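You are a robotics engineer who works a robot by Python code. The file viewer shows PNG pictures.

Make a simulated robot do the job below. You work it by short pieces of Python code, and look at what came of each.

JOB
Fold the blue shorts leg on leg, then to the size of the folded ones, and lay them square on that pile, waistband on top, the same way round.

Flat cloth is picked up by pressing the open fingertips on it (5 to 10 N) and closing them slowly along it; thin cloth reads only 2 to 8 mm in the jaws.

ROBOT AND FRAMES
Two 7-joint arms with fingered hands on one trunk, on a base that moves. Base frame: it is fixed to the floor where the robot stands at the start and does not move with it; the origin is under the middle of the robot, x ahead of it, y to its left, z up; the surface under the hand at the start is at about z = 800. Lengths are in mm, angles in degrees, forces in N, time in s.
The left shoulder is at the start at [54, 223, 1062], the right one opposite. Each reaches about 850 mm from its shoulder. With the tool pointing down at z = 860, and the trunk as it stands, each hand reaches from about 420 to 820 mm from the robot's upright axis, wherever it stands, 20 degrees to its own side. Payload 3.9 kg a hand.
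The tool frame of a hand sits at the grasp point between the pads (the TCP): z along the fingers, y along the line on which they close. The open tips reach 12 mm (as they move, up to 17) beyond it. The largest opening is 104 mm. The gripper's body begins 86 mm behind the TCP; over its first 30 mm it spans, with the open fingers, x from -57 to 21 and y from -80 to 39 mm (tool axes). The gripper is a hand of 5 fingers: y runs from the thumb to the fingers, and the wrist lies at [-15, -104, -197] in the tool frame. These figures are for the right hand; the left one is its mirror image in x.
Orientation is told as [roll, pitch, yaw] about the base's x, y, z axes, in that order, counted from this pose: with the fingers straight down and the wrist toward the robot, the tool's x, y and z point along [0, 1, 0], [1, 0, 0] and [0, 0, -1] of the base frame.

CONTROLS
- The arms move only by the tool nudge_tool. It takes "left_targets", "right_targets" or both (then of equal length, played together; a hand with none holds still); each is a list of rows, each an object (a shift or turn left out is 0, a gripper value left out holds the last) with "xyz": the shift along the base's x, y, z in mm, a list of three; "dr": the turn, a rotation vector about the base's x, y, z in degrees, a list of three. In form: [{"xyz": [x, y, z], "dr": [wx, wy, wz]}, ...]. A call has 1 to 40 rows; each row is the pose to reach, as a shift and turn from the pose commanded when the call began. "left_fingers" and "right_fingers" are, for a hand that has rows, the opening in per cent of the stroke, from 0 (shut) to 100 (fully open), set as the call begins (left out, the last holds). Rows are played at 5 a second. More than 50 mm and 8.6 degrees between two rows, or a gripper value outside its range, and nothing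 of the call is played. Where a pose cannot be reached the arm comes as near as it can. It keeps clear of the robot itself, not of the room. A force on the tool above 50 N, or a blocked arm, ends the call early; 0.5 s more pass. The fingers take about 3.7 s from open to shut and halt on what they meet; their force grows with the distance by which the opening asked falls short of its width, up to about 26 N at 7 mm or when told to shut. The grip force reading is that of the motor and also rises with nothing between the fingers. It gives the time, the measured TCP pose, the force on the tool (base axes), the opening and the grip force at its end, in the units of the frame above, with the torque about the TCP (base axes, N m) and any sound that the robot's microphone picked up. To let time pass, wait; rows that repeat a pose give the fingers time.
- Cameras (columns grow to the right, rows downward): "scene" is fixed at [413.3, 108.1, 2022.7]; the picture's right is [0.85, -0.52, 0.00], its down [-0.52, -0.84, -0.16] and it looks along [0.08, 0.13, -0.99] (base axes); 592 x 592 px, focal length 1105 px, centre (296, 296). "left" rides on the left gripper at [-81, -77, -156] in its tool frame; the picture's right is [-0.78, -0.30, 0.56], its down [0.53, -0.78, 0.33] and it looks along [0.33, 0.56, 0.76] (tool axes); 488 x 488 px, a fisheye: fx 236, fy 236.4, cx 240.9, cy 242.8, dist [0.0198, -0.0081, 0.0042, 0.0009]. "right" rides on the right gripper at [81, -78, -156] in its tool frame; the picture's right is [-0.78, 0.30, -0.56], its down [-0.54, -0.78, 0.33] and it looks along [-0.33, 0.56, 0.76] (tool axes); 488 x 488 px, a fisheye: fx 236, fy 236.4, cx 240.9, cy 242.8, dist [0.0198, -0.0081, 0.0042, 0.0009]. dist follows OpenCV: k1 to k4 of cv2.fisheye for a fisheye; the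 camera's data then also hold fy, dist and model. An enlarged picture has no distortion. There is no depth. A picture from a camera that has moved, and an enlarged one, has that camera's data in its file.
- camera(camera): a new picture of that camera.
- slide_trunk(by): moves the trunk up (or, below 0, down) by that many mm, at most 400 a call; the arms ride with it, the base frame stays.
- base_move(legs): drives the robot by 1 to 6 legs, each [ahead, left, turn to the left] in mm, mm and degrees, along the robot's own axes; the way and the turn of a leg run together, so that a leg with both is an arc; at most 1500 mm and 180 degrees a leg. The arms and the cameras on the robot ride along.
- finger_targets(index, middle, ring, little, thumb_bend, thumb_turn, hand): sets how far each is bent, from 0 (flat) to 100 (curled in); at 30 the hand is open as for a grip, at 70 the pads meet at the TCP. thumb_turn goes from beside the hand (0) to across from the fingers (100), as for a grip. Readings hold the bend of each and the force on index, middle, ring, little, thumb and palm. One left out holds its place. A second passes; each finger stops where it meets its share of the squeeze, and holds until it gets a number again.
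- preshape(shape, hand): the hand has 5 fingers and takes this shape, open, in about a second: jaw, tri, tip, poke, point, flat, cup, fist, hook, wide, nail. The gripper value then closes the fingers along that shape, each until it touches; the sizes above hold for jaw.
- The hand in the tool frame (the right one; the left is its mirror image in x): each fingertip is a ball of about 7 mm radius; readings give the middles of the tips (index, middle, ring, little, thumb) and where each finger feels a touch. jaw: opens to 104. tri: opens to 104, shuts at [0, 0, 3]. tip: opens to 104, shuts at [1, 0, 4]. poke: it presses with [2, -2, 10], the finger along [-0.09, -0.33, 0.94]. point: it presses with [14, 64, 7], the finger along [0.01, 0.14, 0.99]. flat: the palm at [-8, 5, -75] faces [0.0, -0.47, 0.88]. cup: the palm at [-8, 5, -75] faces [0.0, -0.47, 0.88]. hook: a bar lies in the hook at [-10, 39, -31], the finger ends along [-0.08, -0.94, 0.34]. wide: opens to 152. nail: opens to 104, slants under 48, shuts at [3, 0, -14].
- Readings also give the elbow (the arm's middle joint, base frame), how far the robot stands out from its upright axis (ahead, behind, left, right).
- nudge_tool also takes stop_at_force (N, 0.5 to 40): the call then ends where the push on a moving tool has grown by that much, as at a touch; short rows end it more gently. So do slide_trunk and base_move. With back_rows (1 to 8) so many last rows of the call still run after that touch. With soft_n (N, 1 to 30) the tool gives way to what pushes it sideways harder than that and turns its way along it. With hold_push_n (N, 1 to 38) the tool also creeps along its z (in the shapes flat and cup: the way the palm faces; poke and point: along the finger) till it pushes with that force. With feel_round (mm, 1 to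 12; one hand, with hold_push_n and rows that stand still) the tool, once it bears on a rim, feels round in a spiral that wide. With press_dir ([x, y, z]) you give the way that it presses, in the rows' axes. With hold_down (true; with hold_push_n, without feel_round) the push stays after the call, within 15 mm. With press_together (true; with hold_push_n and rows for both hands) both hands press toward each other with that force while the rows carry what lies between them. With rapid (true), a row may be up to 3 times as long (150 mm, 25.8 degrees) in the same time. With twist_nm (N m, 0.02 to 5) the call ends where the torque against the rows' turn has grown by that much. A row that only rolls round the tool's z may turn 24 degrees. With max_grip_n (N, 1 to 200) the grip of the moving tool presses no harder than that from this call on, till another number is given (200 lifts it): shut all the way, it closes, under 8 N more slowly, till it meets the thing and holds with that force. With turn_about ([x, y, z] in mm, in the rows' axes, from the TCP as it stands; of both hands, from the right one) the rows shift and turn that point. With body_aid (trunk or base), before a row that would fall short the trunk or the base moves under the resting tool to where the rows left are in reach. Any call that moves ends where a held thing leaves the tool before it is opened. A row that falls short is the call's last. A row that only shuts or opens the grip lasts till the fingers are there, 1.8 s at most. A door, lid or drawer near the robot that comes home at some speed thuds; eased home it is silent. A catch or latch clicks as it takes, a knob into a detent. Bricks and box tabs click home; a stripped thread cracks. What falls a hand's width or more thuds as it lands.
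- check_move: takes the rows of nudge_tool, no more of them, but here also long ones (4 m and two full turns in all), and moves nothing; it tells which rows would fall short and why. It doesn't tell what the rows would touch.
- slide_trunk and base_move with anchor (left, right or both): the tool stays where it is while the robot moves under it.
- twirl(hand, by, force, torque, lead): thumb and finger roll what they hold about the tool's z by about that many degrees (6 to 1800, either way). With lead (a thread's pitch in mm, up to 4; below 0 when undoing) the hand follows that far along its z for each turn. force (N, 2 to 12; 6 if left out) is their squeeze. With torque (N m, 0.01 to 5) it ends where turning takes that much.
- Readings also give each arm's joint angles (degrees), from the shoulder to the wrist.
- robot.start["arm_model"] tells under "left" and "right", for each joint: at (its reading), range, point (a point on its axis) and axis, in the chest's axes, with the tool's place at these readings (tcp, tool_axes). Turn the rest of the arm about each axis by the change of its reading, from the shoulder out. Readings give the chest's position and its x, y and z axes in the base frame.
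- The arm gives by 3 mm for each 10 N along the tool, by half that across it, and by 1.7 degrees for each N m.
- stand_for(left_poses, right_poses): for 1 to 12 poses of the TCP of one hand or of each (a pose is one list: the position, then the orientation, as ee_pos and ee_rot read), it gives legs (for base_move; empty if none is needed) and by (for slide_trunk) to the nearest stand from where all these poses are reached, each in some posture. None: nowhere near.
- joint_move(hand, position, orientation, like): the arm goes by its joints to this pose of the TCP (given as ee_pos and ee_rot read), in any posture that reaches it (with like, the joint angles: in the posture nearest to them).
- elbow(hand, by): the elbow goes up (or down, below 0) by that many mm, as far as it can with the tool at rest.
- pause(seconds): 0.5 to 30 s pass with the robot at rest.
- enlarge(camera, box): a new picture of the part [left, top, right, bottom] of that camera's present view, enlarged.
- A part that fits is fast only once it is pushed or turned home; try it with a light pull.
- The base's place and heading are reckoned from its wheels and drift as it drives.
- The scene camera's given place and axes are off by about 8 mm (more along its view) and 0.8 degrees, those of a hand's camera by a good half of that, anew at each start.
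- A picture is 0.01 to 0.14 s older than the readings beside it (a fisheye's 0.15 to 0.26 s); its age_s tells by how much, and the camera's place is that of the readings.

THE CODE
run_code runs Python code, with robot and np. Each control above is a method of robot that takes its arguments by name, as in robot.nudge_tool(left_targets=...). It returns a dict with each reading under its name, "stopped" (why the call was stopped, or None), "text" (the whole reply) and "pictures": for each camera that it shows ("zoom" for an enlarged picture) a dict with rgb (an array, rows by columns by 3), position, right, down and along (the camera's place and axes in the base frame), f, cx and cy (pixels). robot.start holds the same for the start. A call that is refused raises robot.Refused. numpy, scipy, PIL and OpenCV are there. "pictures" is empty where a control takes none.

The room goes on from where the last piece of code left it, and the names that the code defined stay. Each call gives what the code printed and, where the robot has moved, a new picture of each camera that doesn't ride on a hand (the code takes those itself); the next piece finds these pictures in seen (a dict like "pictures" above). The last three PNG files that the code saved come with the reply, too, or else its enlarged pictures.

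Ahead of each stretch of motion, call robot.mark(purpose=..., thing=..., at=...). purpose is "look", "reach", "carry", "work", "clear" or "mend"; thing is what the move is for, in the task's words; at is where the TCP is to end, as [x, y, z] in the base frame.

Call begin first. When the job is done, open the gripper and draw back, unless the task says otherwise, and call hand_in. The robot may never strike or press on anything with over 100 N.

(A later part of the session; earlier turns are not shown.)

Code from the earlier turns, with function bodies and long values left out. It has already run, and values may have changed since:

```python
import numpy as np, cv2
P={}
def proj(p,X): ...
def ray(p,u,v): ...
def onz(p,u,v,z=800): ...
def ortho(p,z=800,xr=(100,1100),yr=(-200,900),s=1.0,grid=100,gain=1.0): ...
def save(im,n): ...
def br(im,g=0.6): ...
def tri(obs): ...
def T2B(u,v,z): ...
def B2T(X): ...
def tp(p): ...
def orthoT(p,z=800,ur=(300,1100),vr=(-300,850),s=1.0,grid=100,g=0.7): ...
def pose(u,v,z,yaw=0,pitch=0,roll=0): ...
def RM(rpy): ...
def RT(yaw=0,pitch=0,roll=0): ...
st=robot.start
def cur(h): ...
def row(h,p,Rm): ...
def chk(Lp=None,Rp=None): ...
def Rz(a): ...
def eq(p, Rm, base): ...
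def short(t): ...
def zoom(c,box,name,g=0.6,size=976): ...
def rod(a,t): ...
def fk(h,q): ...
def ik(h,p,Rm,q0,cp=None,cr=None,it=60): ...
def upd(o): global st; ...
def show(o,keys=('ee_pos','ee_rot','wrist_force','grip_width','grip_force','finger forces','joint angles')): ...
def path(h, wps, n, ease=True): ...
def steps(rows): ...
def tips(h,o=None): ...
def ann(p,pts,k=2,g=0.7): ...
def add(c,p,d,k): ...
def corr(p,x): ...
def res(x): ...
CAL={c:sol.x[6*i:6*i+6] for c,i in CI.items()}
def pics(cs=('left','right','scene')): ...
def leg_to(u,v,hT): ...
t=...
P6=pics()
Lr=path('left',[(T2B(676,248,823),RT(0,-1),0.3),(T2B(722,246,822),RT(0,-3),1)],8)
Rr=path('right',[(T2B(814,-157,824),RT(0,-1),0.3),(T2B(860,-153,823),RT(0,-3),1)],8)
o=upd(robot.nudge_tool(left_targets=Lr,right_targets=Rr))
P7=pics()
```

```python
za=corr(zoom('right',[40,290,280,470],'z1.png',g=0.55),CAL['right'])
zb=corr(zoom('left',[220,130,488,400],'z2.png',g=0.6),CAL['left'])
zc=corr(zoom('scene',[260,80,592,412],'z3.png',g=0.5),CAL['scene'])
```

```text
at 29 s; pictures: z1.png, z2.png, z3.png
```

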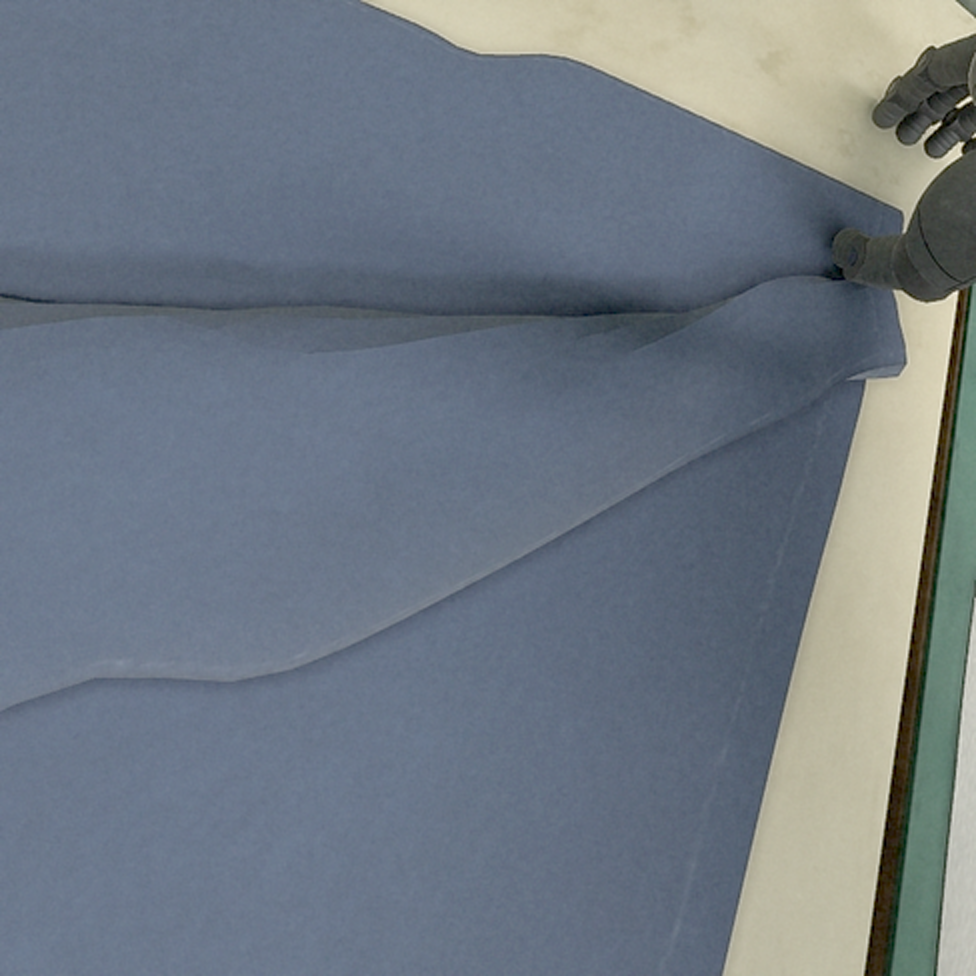

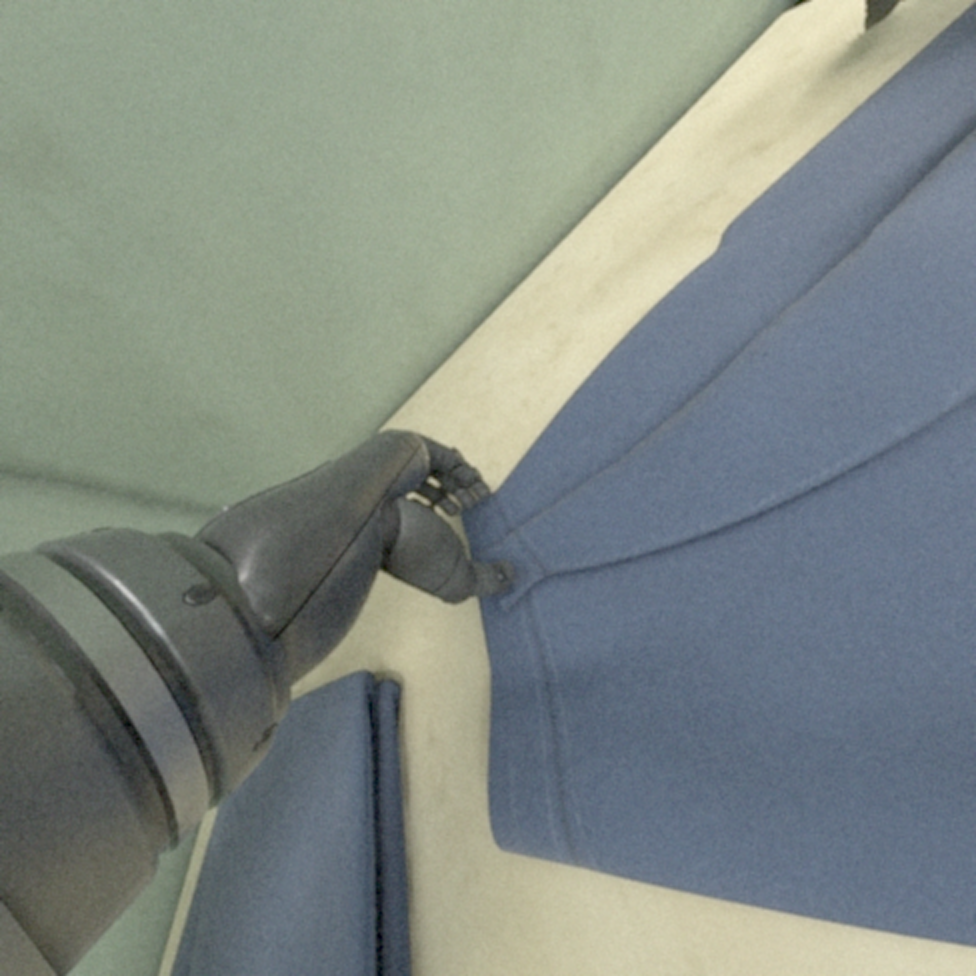

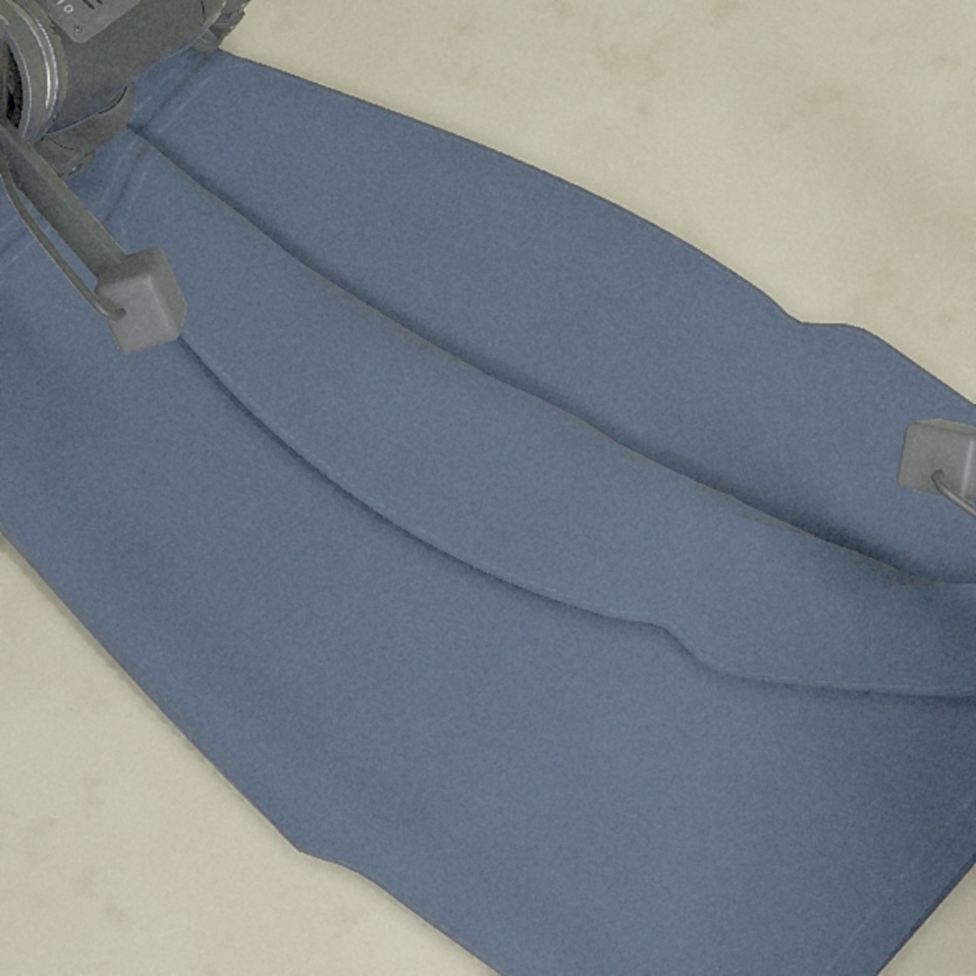

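```python
def zc_(z,u,v): 
    k=max(z['rgb'].shape[:2])/976;return (z,u*k,v*k)
for nm,a,b in [('notch1',(95,679),(662,625)),('notch2',(235,681),(718,671)),('bottom notch1',(478,55),(802,322)),('bottom notch2',(568,58),(858,327))]:
    X,e=tri([zc_(za,*a),zc_(zc,*b)]);print(nm,np.round(B2T(X),1),e)
print(B2T(za['position']),B2T(zb['position']))
for nm,px in [('corner',(903,376)),('corner b',(906,362)),('hem roll',(893,292)),('edge a',(845,380)),('edge b',(700,455)),('edge c',(500,570)),('hem main',(864,382)),('H2',(902,213)),('roll top',(790,278))]:
    print(nm,[np.round(B2T(onz(*zc_(za,*px),z))[:2]) for z in (806,816,826,836)])
save(orthoT(za,z=812,ur=(600,900),vr=(-230,100),s=3,grid=50,g=0.5),'a.png')
save(orthoT(corr(robot.enlarge(camera='right',box=[190,300,280,400])['pictures']['zoom'],CAL['right']),z=812,ur=(700,900),vr=(-230,-50),s=5,grid=50,g=0.45),'b.png')
```

```text
notch1 [701.8 -41.9 808.8] [array([4.1, 1.9]), array([-1.2, -1.9])]
notch2 [702.6 -64.8 810.9] [array([15.8,  4.4]), array([-5.8, -6.9])]
bottom notch1 [826.6  -6.3 814.5] [array([-2.2,  2.3]), array([ 2. , -2.3])]
bottom notch2 [840.3 -24.  813.5] [array([-2.9,  2.1]), array([ 3.1, -2.2])]
[775.1527055  -68.04052846 978.67738934] [639.88607464 169.48523856 962.24623418]
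corner [array([ 792., -206.]), array([ 791., -198.]), array([ 790., -190.]), array([ 789., -182.])]
corner b [array([ 797., -206.]), array([ 796., -198.]), array([ 795., -190.]), array([ 793., -182.])]
hem roll [array([ 822., -190.]), array([ 820., -183.]), array([ 817., -176.]), array([ 814., -169.])]
edge a [array([ 783., -177.]), array([ 782., -170.]), array([ 782., -164.]), array([ 781., -158.])]
edge b [array([ 750., -131.]), array([ 751., -127.]), array([ 753., -123.]), array([ 754., -120.])]
edge c [array([720., -93.]), array([723., -92.]), array([726., -90.]), array([730., -89.])]
hem main [array([ 784., -186.]), array([ 784., -179.]), array([ 783., -172.]), array([ 783., -166.])]
H2 [array([ 860., -184.]), array([ 855., -177.]), array([ 850., -170.]), array([ 845., -164.])]
roll top [array([ 809., -138.]), array([ 807., -134.]), array([ 805., -130.]), array([ 803., -126.])]
at 29 s; pictures: a.png, b.png
```

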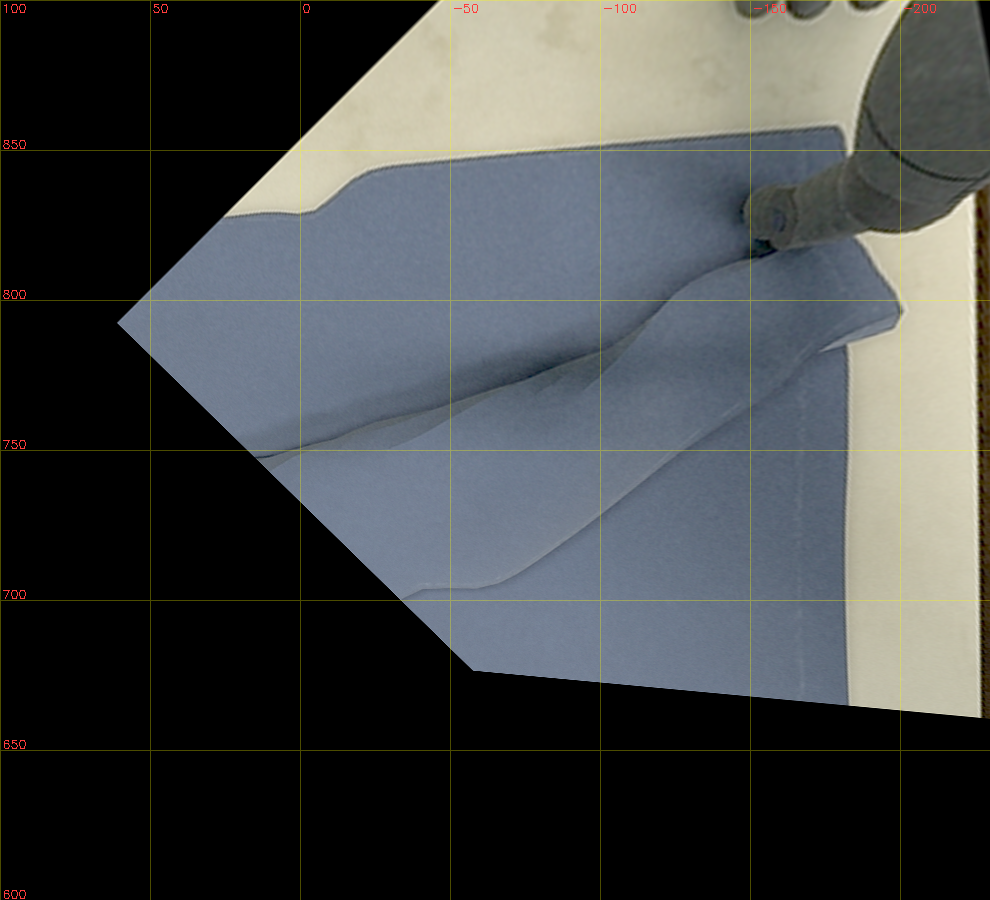

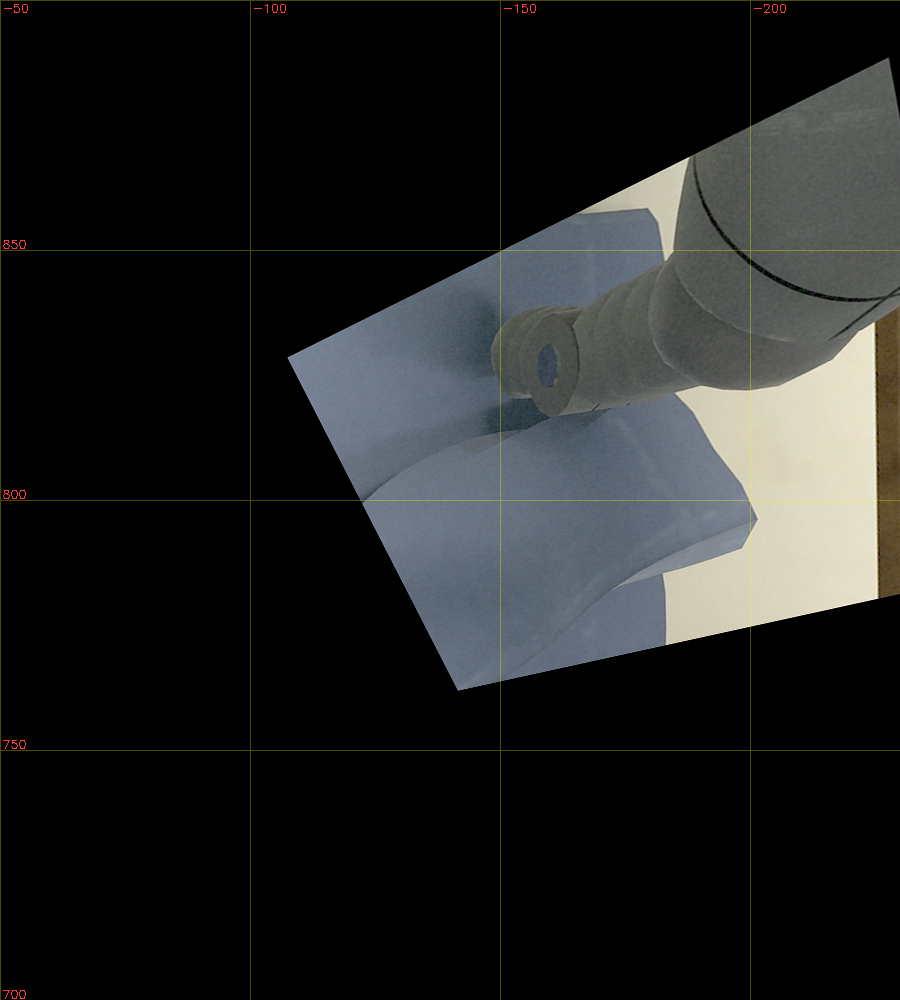

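```python
def to_tool(h,p,u,v,o,xt=0):
    Rm=RM(o[h+'_ee_rot']);p0=np.array(o[h+'_ee_pos']);c=Rm.T@(p['position']-p0);d=Rm.T@ray(p,u,v)
    return np.round(c+d*(xt-c[0])/d[0])
for px in [(450,651),(458,662),(510,664),(545,650),(590,600),(640,570)]:
    print(px,[to_tool('right',P7['right'],px[0]/2,px[1]/2,st,xt) for xt in (0,-8)])
print('open');
for px in [(432,712),(500,670),(545,640),(590,600)]:
    print(px,[to_tool('right',corr(P['right'],CAL['right']),px[0]/2,px[1]/2,robot.start,xt) for xt in (0,-8)])
save(orthoT(P7['scene'],z=810,ur=(500,900),vr=(-230,330),s=2,grid=50,g=0.5),'a.png')
```

```text
(450, 651) [array([  0., -34.,   3.]), array([ -8., -30.,  19.])]
(458, 662) [array([  0., -39.,  -6.]), array([ -8., -35.,   9.])]
(510, 664) [array([  0., -40., -38.]), array([ -8., -37., -27.])]
(545, 650) [array([  0., -37., -54.]), array([ -8., -33., -43.])]
(590, 600) [array([  0., -23., -68.]), array([ -8., -17., -59.])]
(640, 570) [array([  0., -17., -85.]), array([ -8., -11., -78.])]
open
(432, 712) [array([  0., -59.,   0.]), array([ -8., -57.,  16.])]
(500, 670) [array([  0., -42., -34.]), array([ -8., -39., -22.])]
(545, 640) [array([  0., -33., -52.]), array([ -8., -29., -42.])]
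(590, 600) [array([  0., -23., -68.]), array([ -8., -17., -59.])]
at 29 s; pictures: a.png
```

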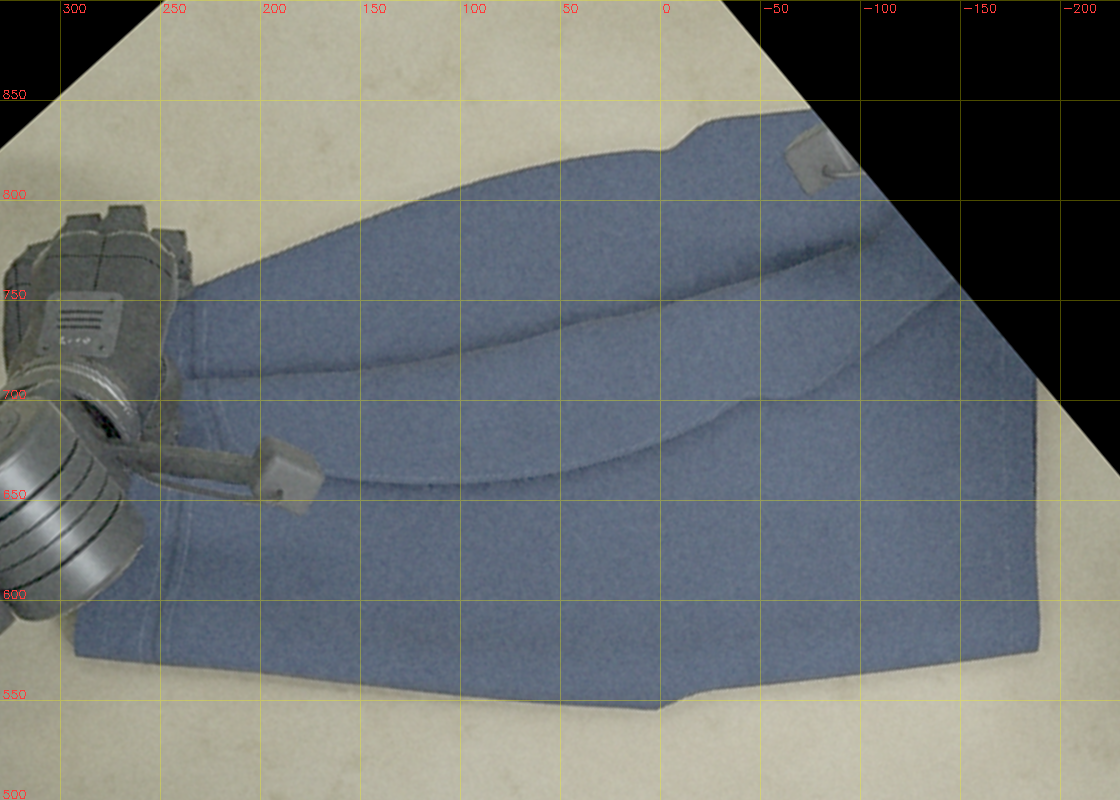

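```python
RP=RT(35,-28)
def tcp_for(tipT,Rm,tip_tool): return T2B(*tipT)-Rm@np.array(tip_tool)
thR=st['right_fingertips'][4];print(thR)
Lr=path('left',[(T2B(720,250,858),RT(0,-3),0.25),(T2B(610,400,935),RT(-35,0),1)],11)
Rr=path('right',[(tcp_for((830,-156,852),RT(3,-6),thR),RT(3,-6),0.28),(tcp_for((765,-172,858),RT(28,-24),thR),RT(28,-24),0.78),(tcp_for((752,-172,832),RP,thR),RP,1)],11)
PL=[(752,-172,818),(795,-143,818),(785,-95,818),(765,-50,818),(750,0,818),(738,50,818),(728,100,818),(721,150,818),(718,200,818),(718,250,819),(722,290,825)]
print(steps(Lr),steps(Rr))
t=short(robot.check_move(left_targets=Lr+[Lr[-1]]*len(PL),right_targets=Rr+[row('right',tcp_for(p,RP,thR),RP) for p in PL])['text']);print(t)
```

```text
[0.2, -33.7, 2.4]
(np.float64(33.7), np.float64(5.3)) (np.float64(21.2), np.float64(7.0))
every row is in reach
at 29 s; pictures: scene
```

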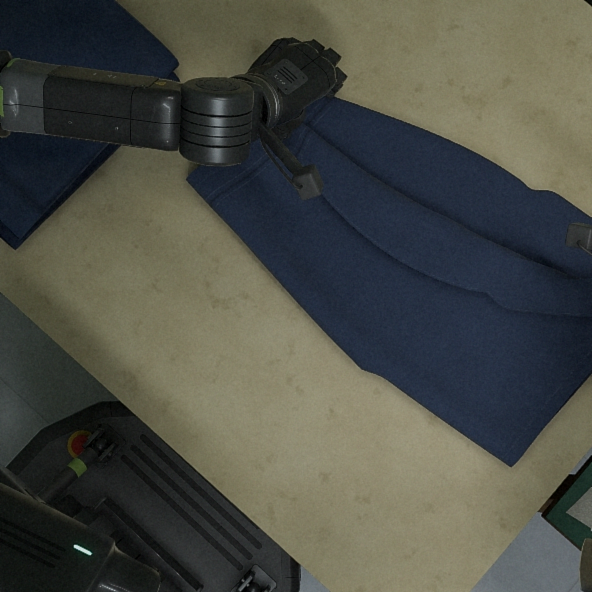

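```python
robot.mark(purpose='mend',thing='turned-back side edge of the blue shorts',at=[float(a) for a in tcp_for((752,-172,818),RP,thR)])
o=upd(robot.nudge_tool(left_targets=Lr,right_targets=Rr));show(o)
o=upd(robot.finger_targets(index=5,middle=5,ring=5,little=5,hand='right'));show(o)
print(o['right_fingertips'],np.round([B2T(x) for x in tips('right')]))
P8=pics()
for h in ('left','right'): save(ann(P8[h],tips(h)),h+'.png')
save(orthoT(P8['scene'],z=810,ur=(500,900),vr=(-230,330),s=2,grid=50,g=0.5),'a.png')
```

```text
t 32.2 stopped None base [105.9, 101.5, 16.0]
  left T [609.6 400.9 934.1] ee_rot=[-0.1, -0.6, -19.0] wrist_force=[-0.2, 0.5, 0.5] grip_width=51.9 grip_force=0.1 finger forces=[0.1, 0.0, 0.0, 0.1, 0.1, 0.0] joint angles=[84.4, 78.5, -60.5, 110.0, 95.3, -67.9, -4.1] elbowT [ 270.  607. 1050.]
  right T [ 775.6 -156.1  849.9] ee_rot=[0.2, -28.0, 50.8] wrist_force=[-0.1, -0.2, 0.2] grip_width=51.3 grip_force=0.0 finger forces=[0.0, 0.0, 0.0, 0.0, 0.0, 0.1] joint angles=[115.7, 52.6, -130.6, 92.0, -116.4, -2.5, -143.8] elbowT [ 394. -407. 1110.]
t 33.5 stopped None base [105.9, 101.5, 16.0]
  left T [609.9 400.6 934.1] ee_rot=[0.0, -0.5, -18.9] wrist_force=[0.1, 0.4, 0.2] grip_width=51.9 grip_force=0.2 finger forces=[0.0, 0.0, 0.0, 0.0, 0.0, 0.0] joint angles=[84.5, 78.5, -60.5, 110.1, 95.0, -68.0, -3.7] elbowT [ 271.  607. 1050.]
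  right T [ 775.7 -156.1  850.1] ee_rot=[0.2, -27.9, 50.8] wrist_force=[-0.1, -0.4, 0.0] grip_width=105.6 grip_force=0.1 finger forces=[0.0, 0.0, 0.0, 0.0, 0.0, 0.0] joint angles=[115.8, 52.6, -130.6, 92.1, -116.4, -2.4, -143.8] elbowT [ 394. -407. 1110.]
[[10.3, 84.3, -14.0], [-9.7, 86.0, -6.0], [-30.7, 85.1, -13.5], [-50.4, 67.7, -28.1], [0.2, -33.7, 2.4]] [[ 826. -109.  902.]
 [ 841. -122.  896.]
 [ 850. -142.  902.]
 [ 843. -171.  906.]
 [ 752. -172.  832.]]
at 34 s; pictures: scene, left.png, right.png, a.png
```

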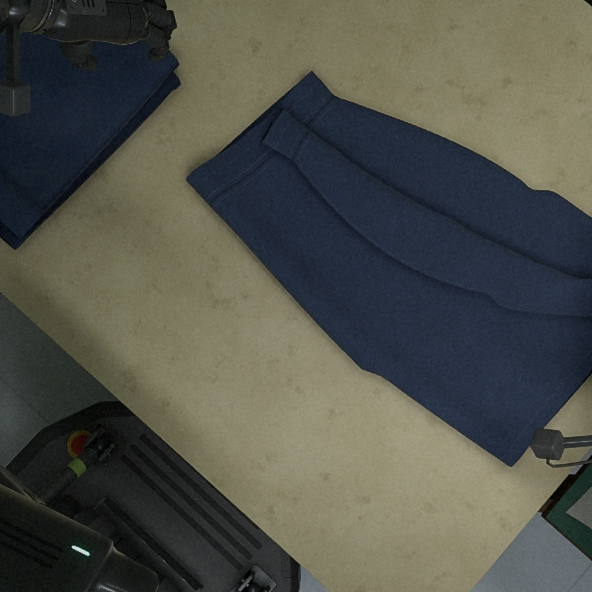

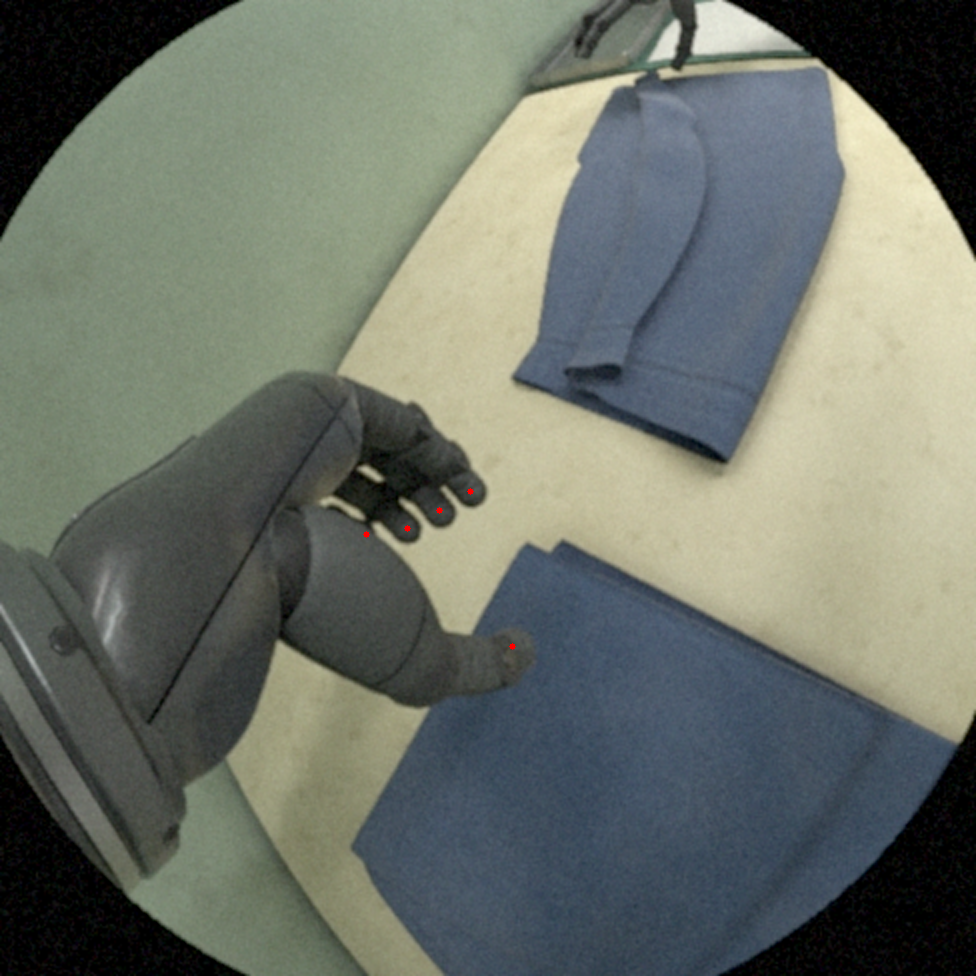

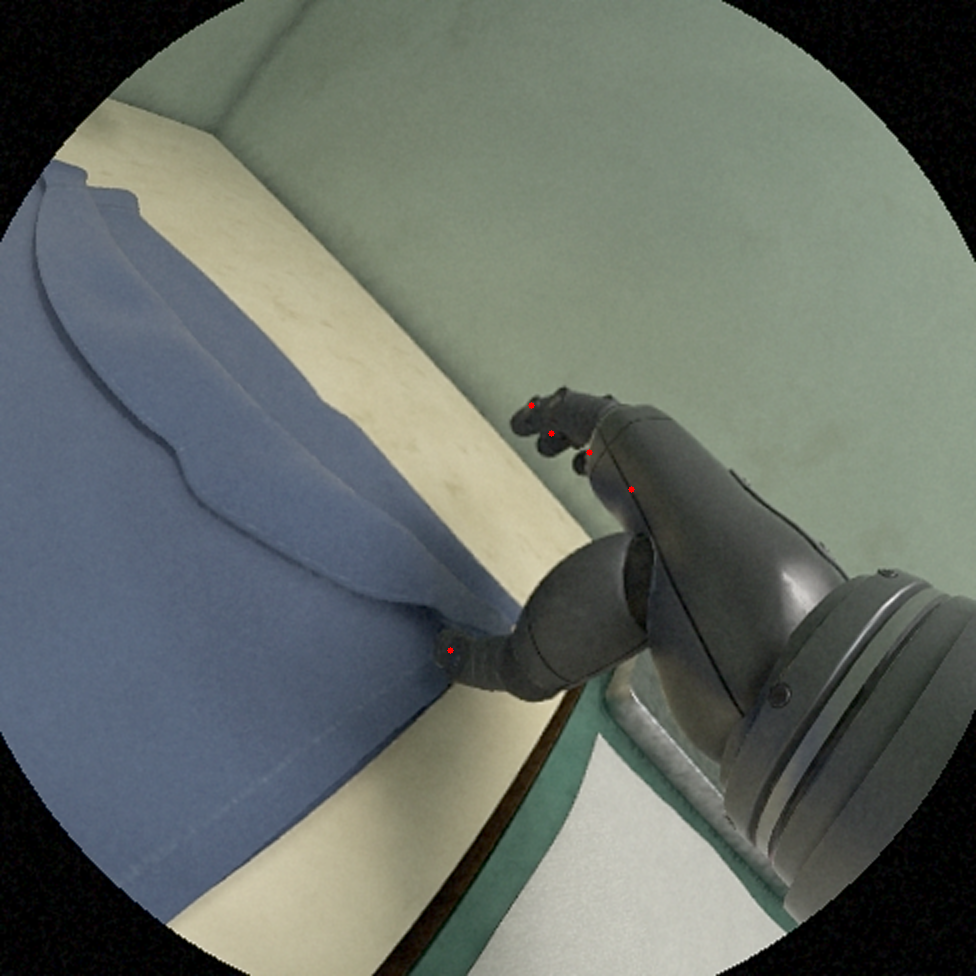

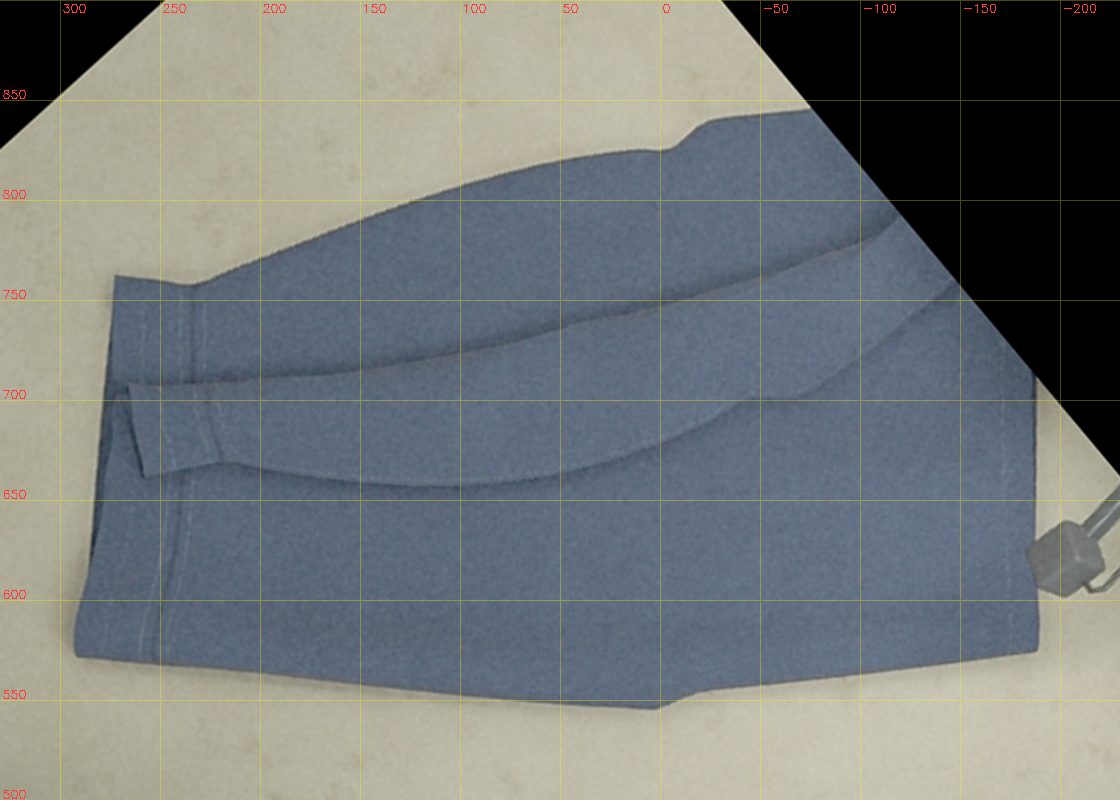

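```python
def plough(pts,n,Rm=RP,ease=True):
    p0=B2T(tips('right')[4]);d=np.cumsum(np.linalg.norm(np.diff(np.vstack([p0,pts]),axis=0),axis=1));d/=d[-1]
    return path('right',[(tcp_for(p,Rm,thR),Rm,k) for p,k in zip(pts,d)],n,ease)
Rr=plough([(757,-170,817.5),(797,-143,817.5),(787,-95,817.5),(768,-50,817.5)],13)
print(steps(Rr))
o=upd(robot.nudge_tool(right_targets=Rr));show(o)
print(np.round(B2T(tips('right')[4]),1))
P9=pics()
for h in ('left','right'): save(ann(P9[h],tips(h)),h+'.png')
save(orthoT(P9['scene'],z=810,ur=(500,900),vr=(-230,330),s=2,grid=50,g=0.5),'a.png')
```

```text
(np.float64(16.7), np.float64(0.1))
t 37.1 stopped None base [105.9, 101.5, 16.0]
  left T [609.8 400.9 933.9] ee_rot=[0.0, -0.5, -18.9] wrist_force=[0.1, 0.0, 0.3] grip_width=51.9 grip_force=0.1 finger forces=[0.0, 0.0, 0.0, 0.0, 0.0, 0.0] joint angles=[84.5, 78.5, -60.5, 110.2, 95.0, -68.0, -3.7] elbowT [ 270.  607. 1050.]
  right T [791.2 -34.3 835.4] ee_rot=[-0.2, -28.3, 51.1] wrist_force=[0.6, -0.7, 0.3] grip_width=111.9 grip_force=0.1 finger forces=[0.0, 0.0, 0.0, 0.0, 0.0, 0.0] joint angles=[87.7, 43.2, -91.8, 91.5, -137.9, 20.6, -136.6] elbowT [ 436. -366. 1012.]
[767.7 -50.6 817.3]
at 37 s; pictures: scene, left.png, right.png, a.png
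```

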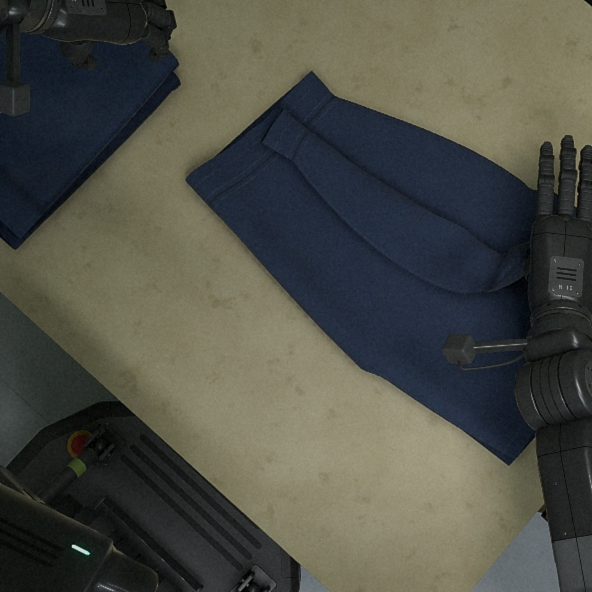

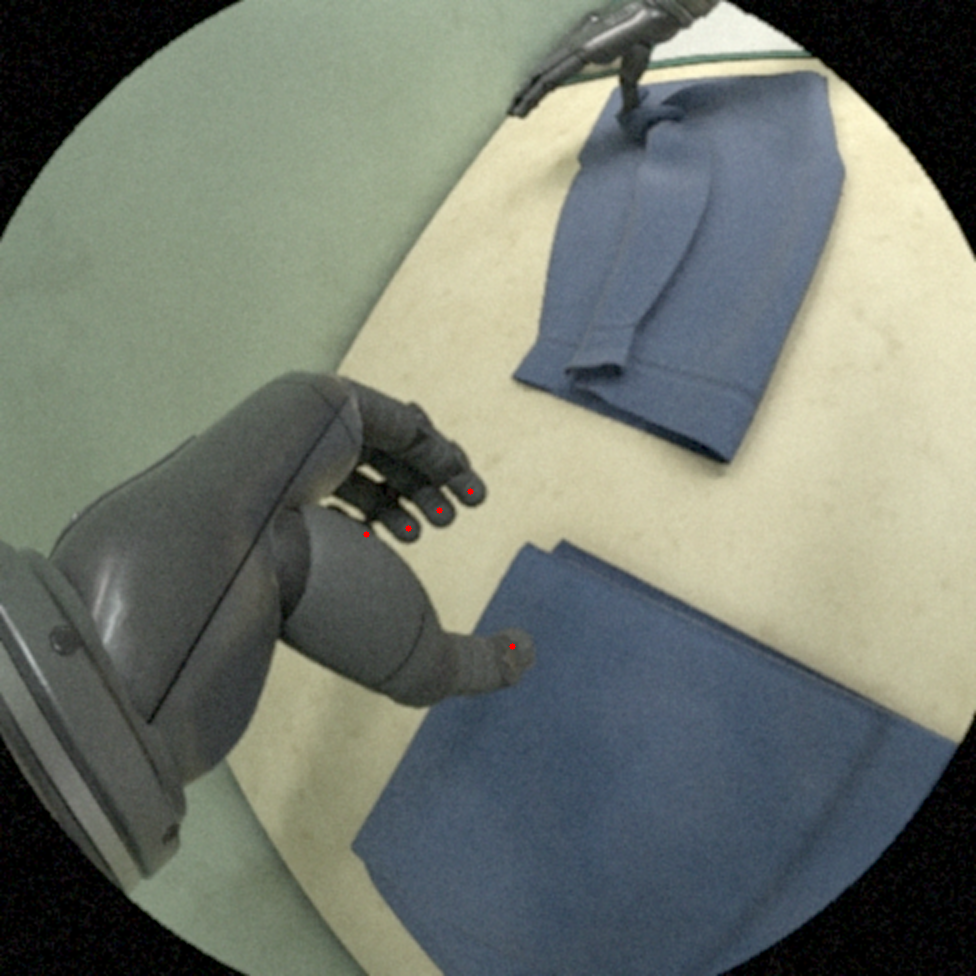

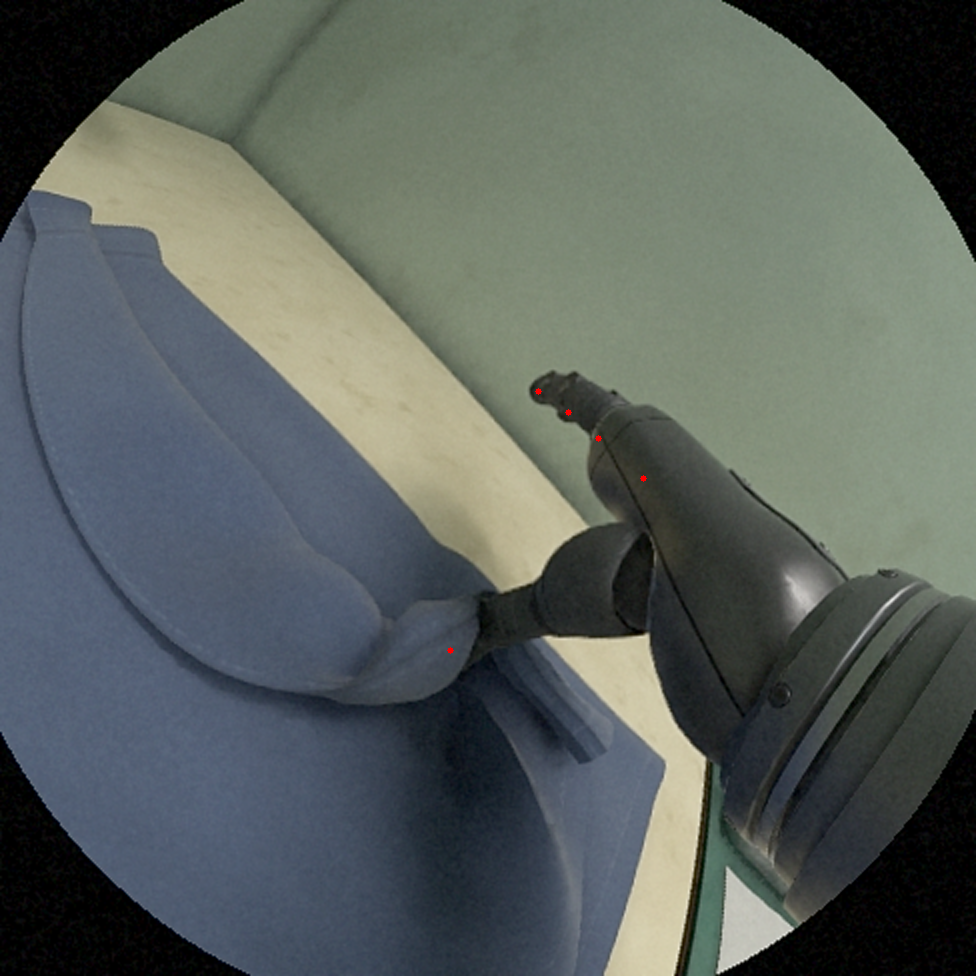

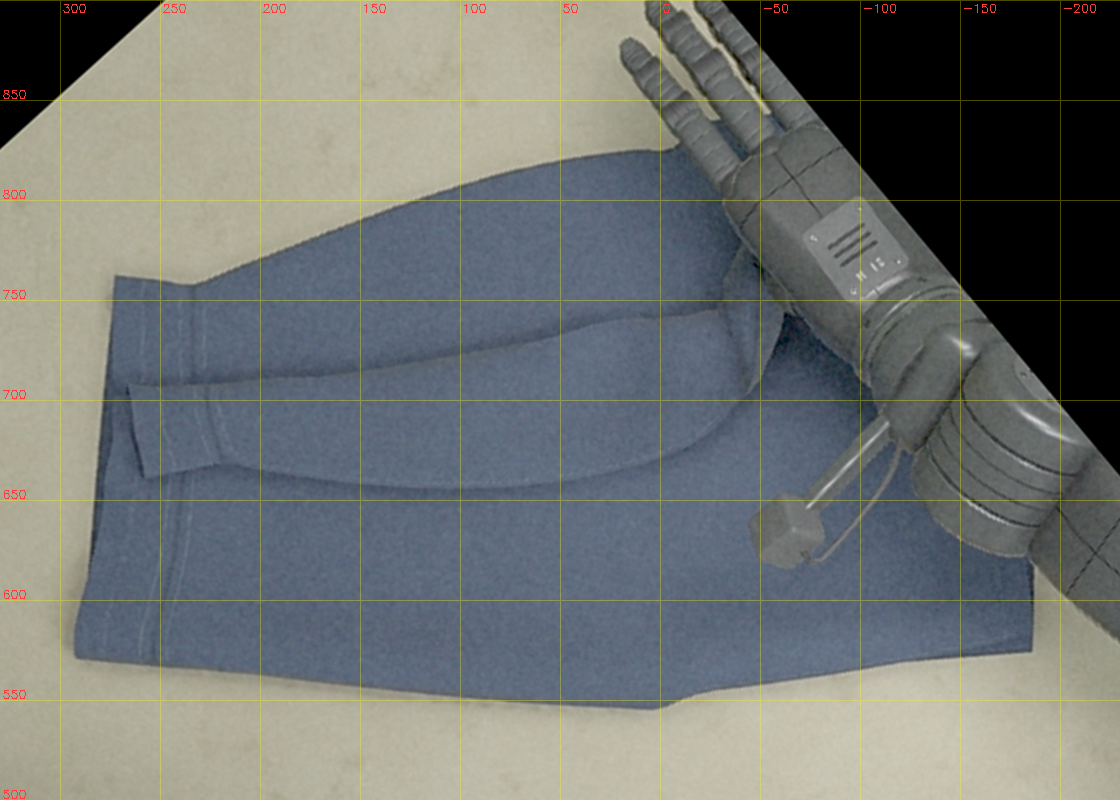

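```python
za=corr(zoom('right',[140,250,360,470],'z1.png',g=0.5),CAL['right'])
zb=corr(zoom('left',[280,15,380,115],'z2.png',g=0.55),CAL['left'])
save(orthoT(corr(robot.enlarge(camera='right',box=[100,220,370,488])['pictures']['zoom'],CAL['right']),z=812,ur=(620,900),vr=(-230,100),s=3,grid=50,g=0.45),'b.png')
print(B2T(za['position']))
```

```text
[625.29567982 -47.39738316 938.65852428]
at 37 s; pictures: z1.png, z2.png, b.png
```

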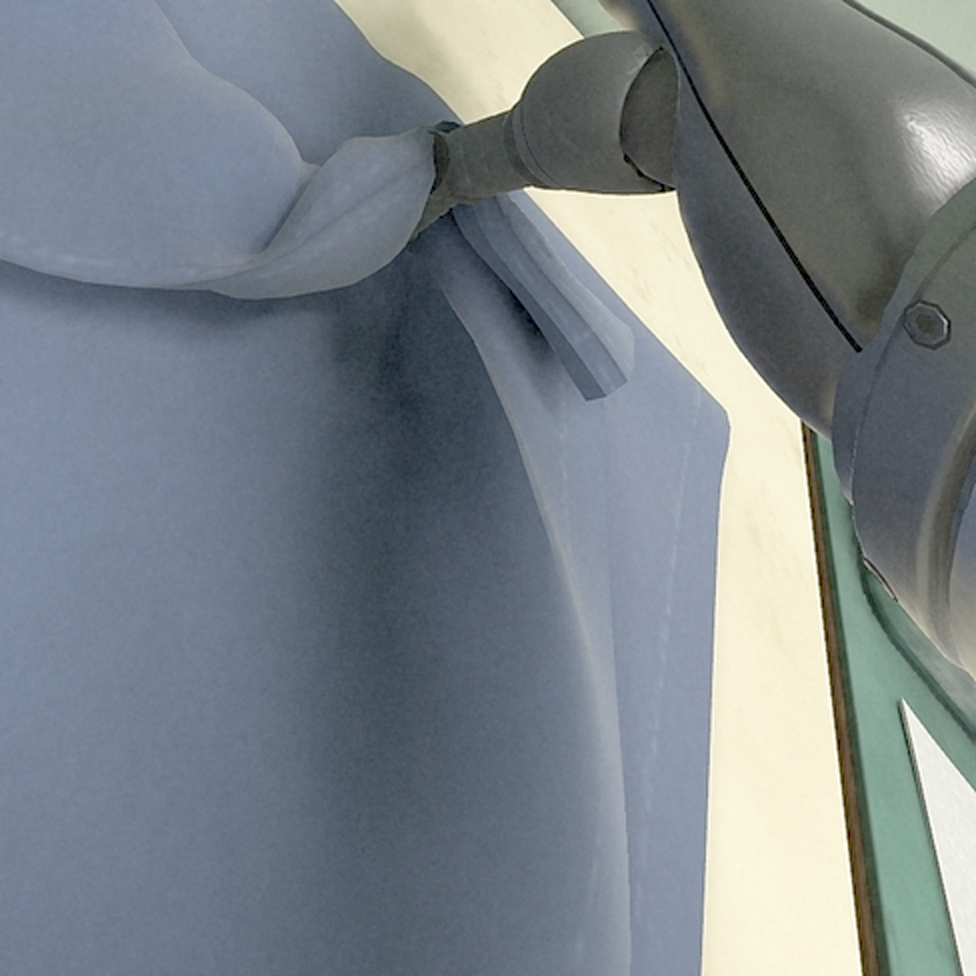

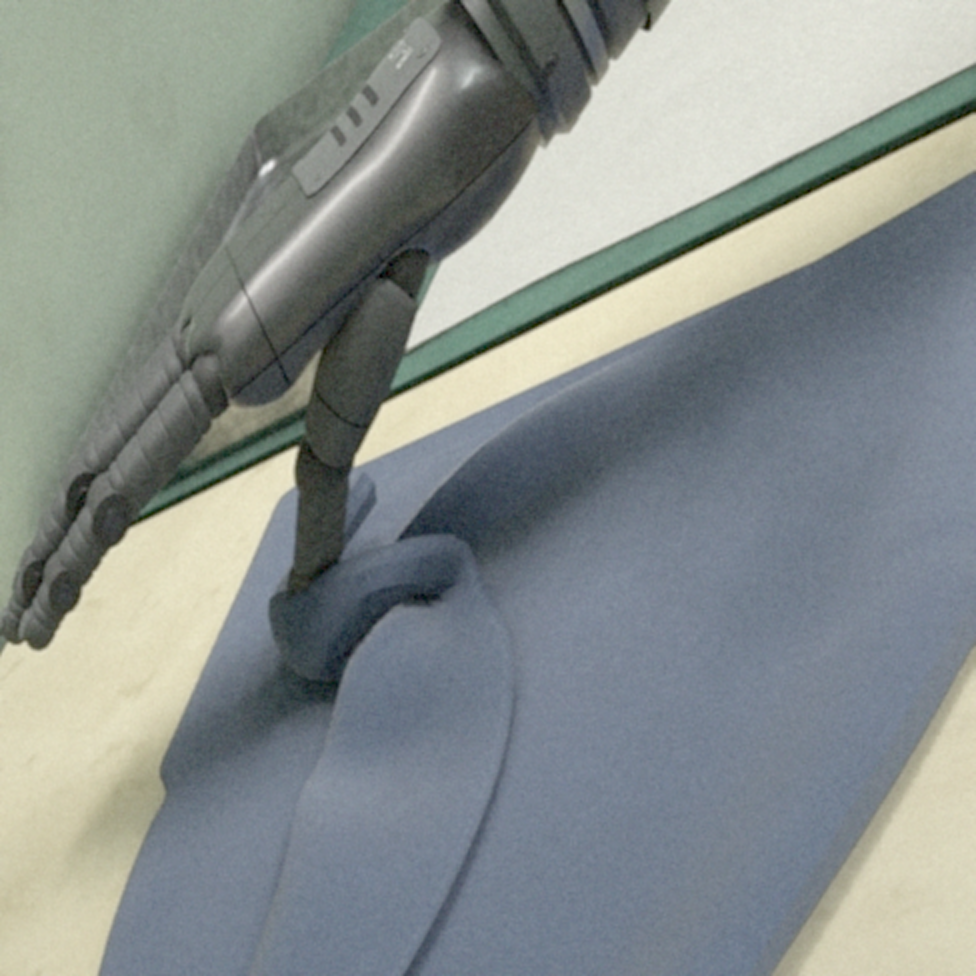

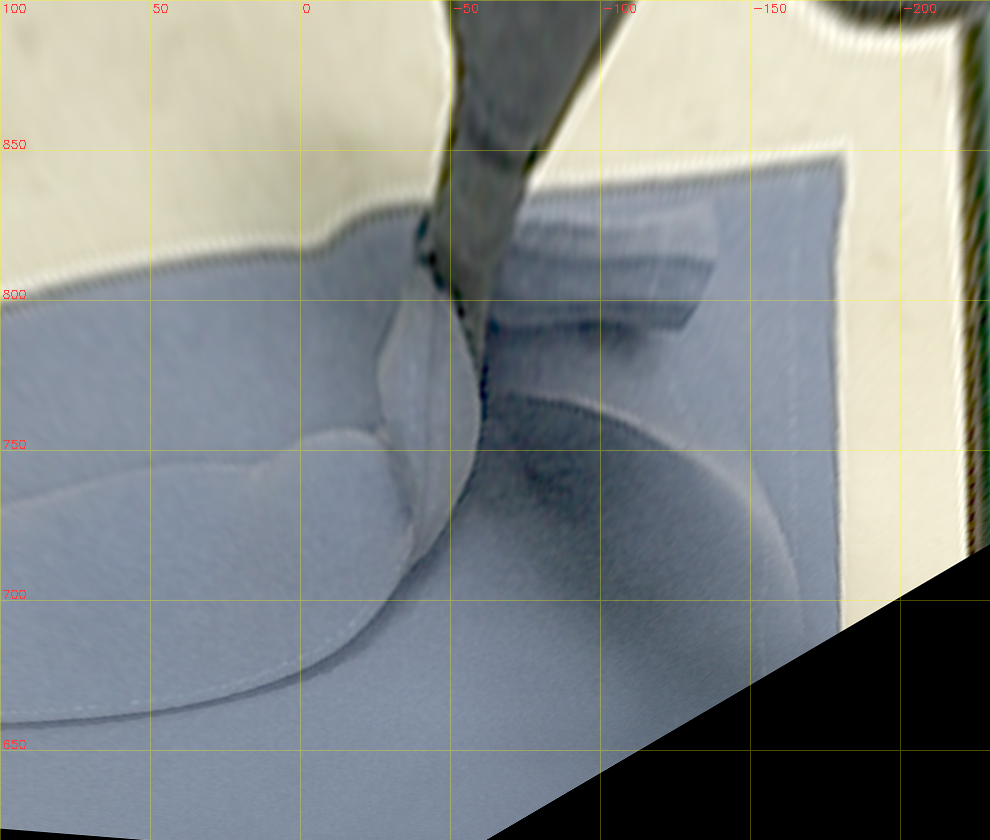

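```python
Rr=plough([(792,-82,817.5),(825,-100,817.5),(868,-108,817.5)],9)
print(steps(Rr),short(robot.check_move(right_targets=Rr)['text']))
o=upd(robot.nudge_tool(right_targets=Rr));show(o)
print(np.round(B2T(tips('right')[4]),1))
def look3():
    global PP
    PP=pics()
    save(ann(PP['right'],tips('right')),'right.png')
    zoom('left',[250,10,430,250],'z2.png',g=0.55)
    save(orthoT(PP['scene'],z=810,ur=(500,900),vr=(-230,330),s=2,grid=50,g=0.5),'a.png')
look3()
```

```text
(np.float64(17.1), np.float64(0.1)) every row is in reach
t 39.3 stopped None base [105.9, 101.5, 16.0]
  left T [609.9 401.3 933.9] ee_rot=[0.0, -0.5, -18.9] wrist_force=[-0.2, 0.4, 0.1] grip_width=51.9 grip_force=0.0 finger forces=[0.0, 0.0, 0.1, 0.1, 0.0, 0.0] joint angles=[84.5, 78.6, -60.5, 110.3, 95.0, -68.0, -3.7] elbowT [ 270.  607. 1051.]
  right T [892.  -92.  834.3] ee_rot=[-0.2, -27.7, 51.2] wrist_force=[-0.3, -0.3, -0.3] grip_width=111.9 grip_force=0.1 finger forces=[0.0, 0.1, 0.0, 0.0, 0.0, 0.0] joint angles=[111.2, 22.7, -144.9, 57.9, -119.3, -17.4, -117.8] elbowT [ 491. -272. 1112.]
[ 868.4 -108.4  816.5]
at 39 s; pictures: scene, right.png, z2.png, a.png
```

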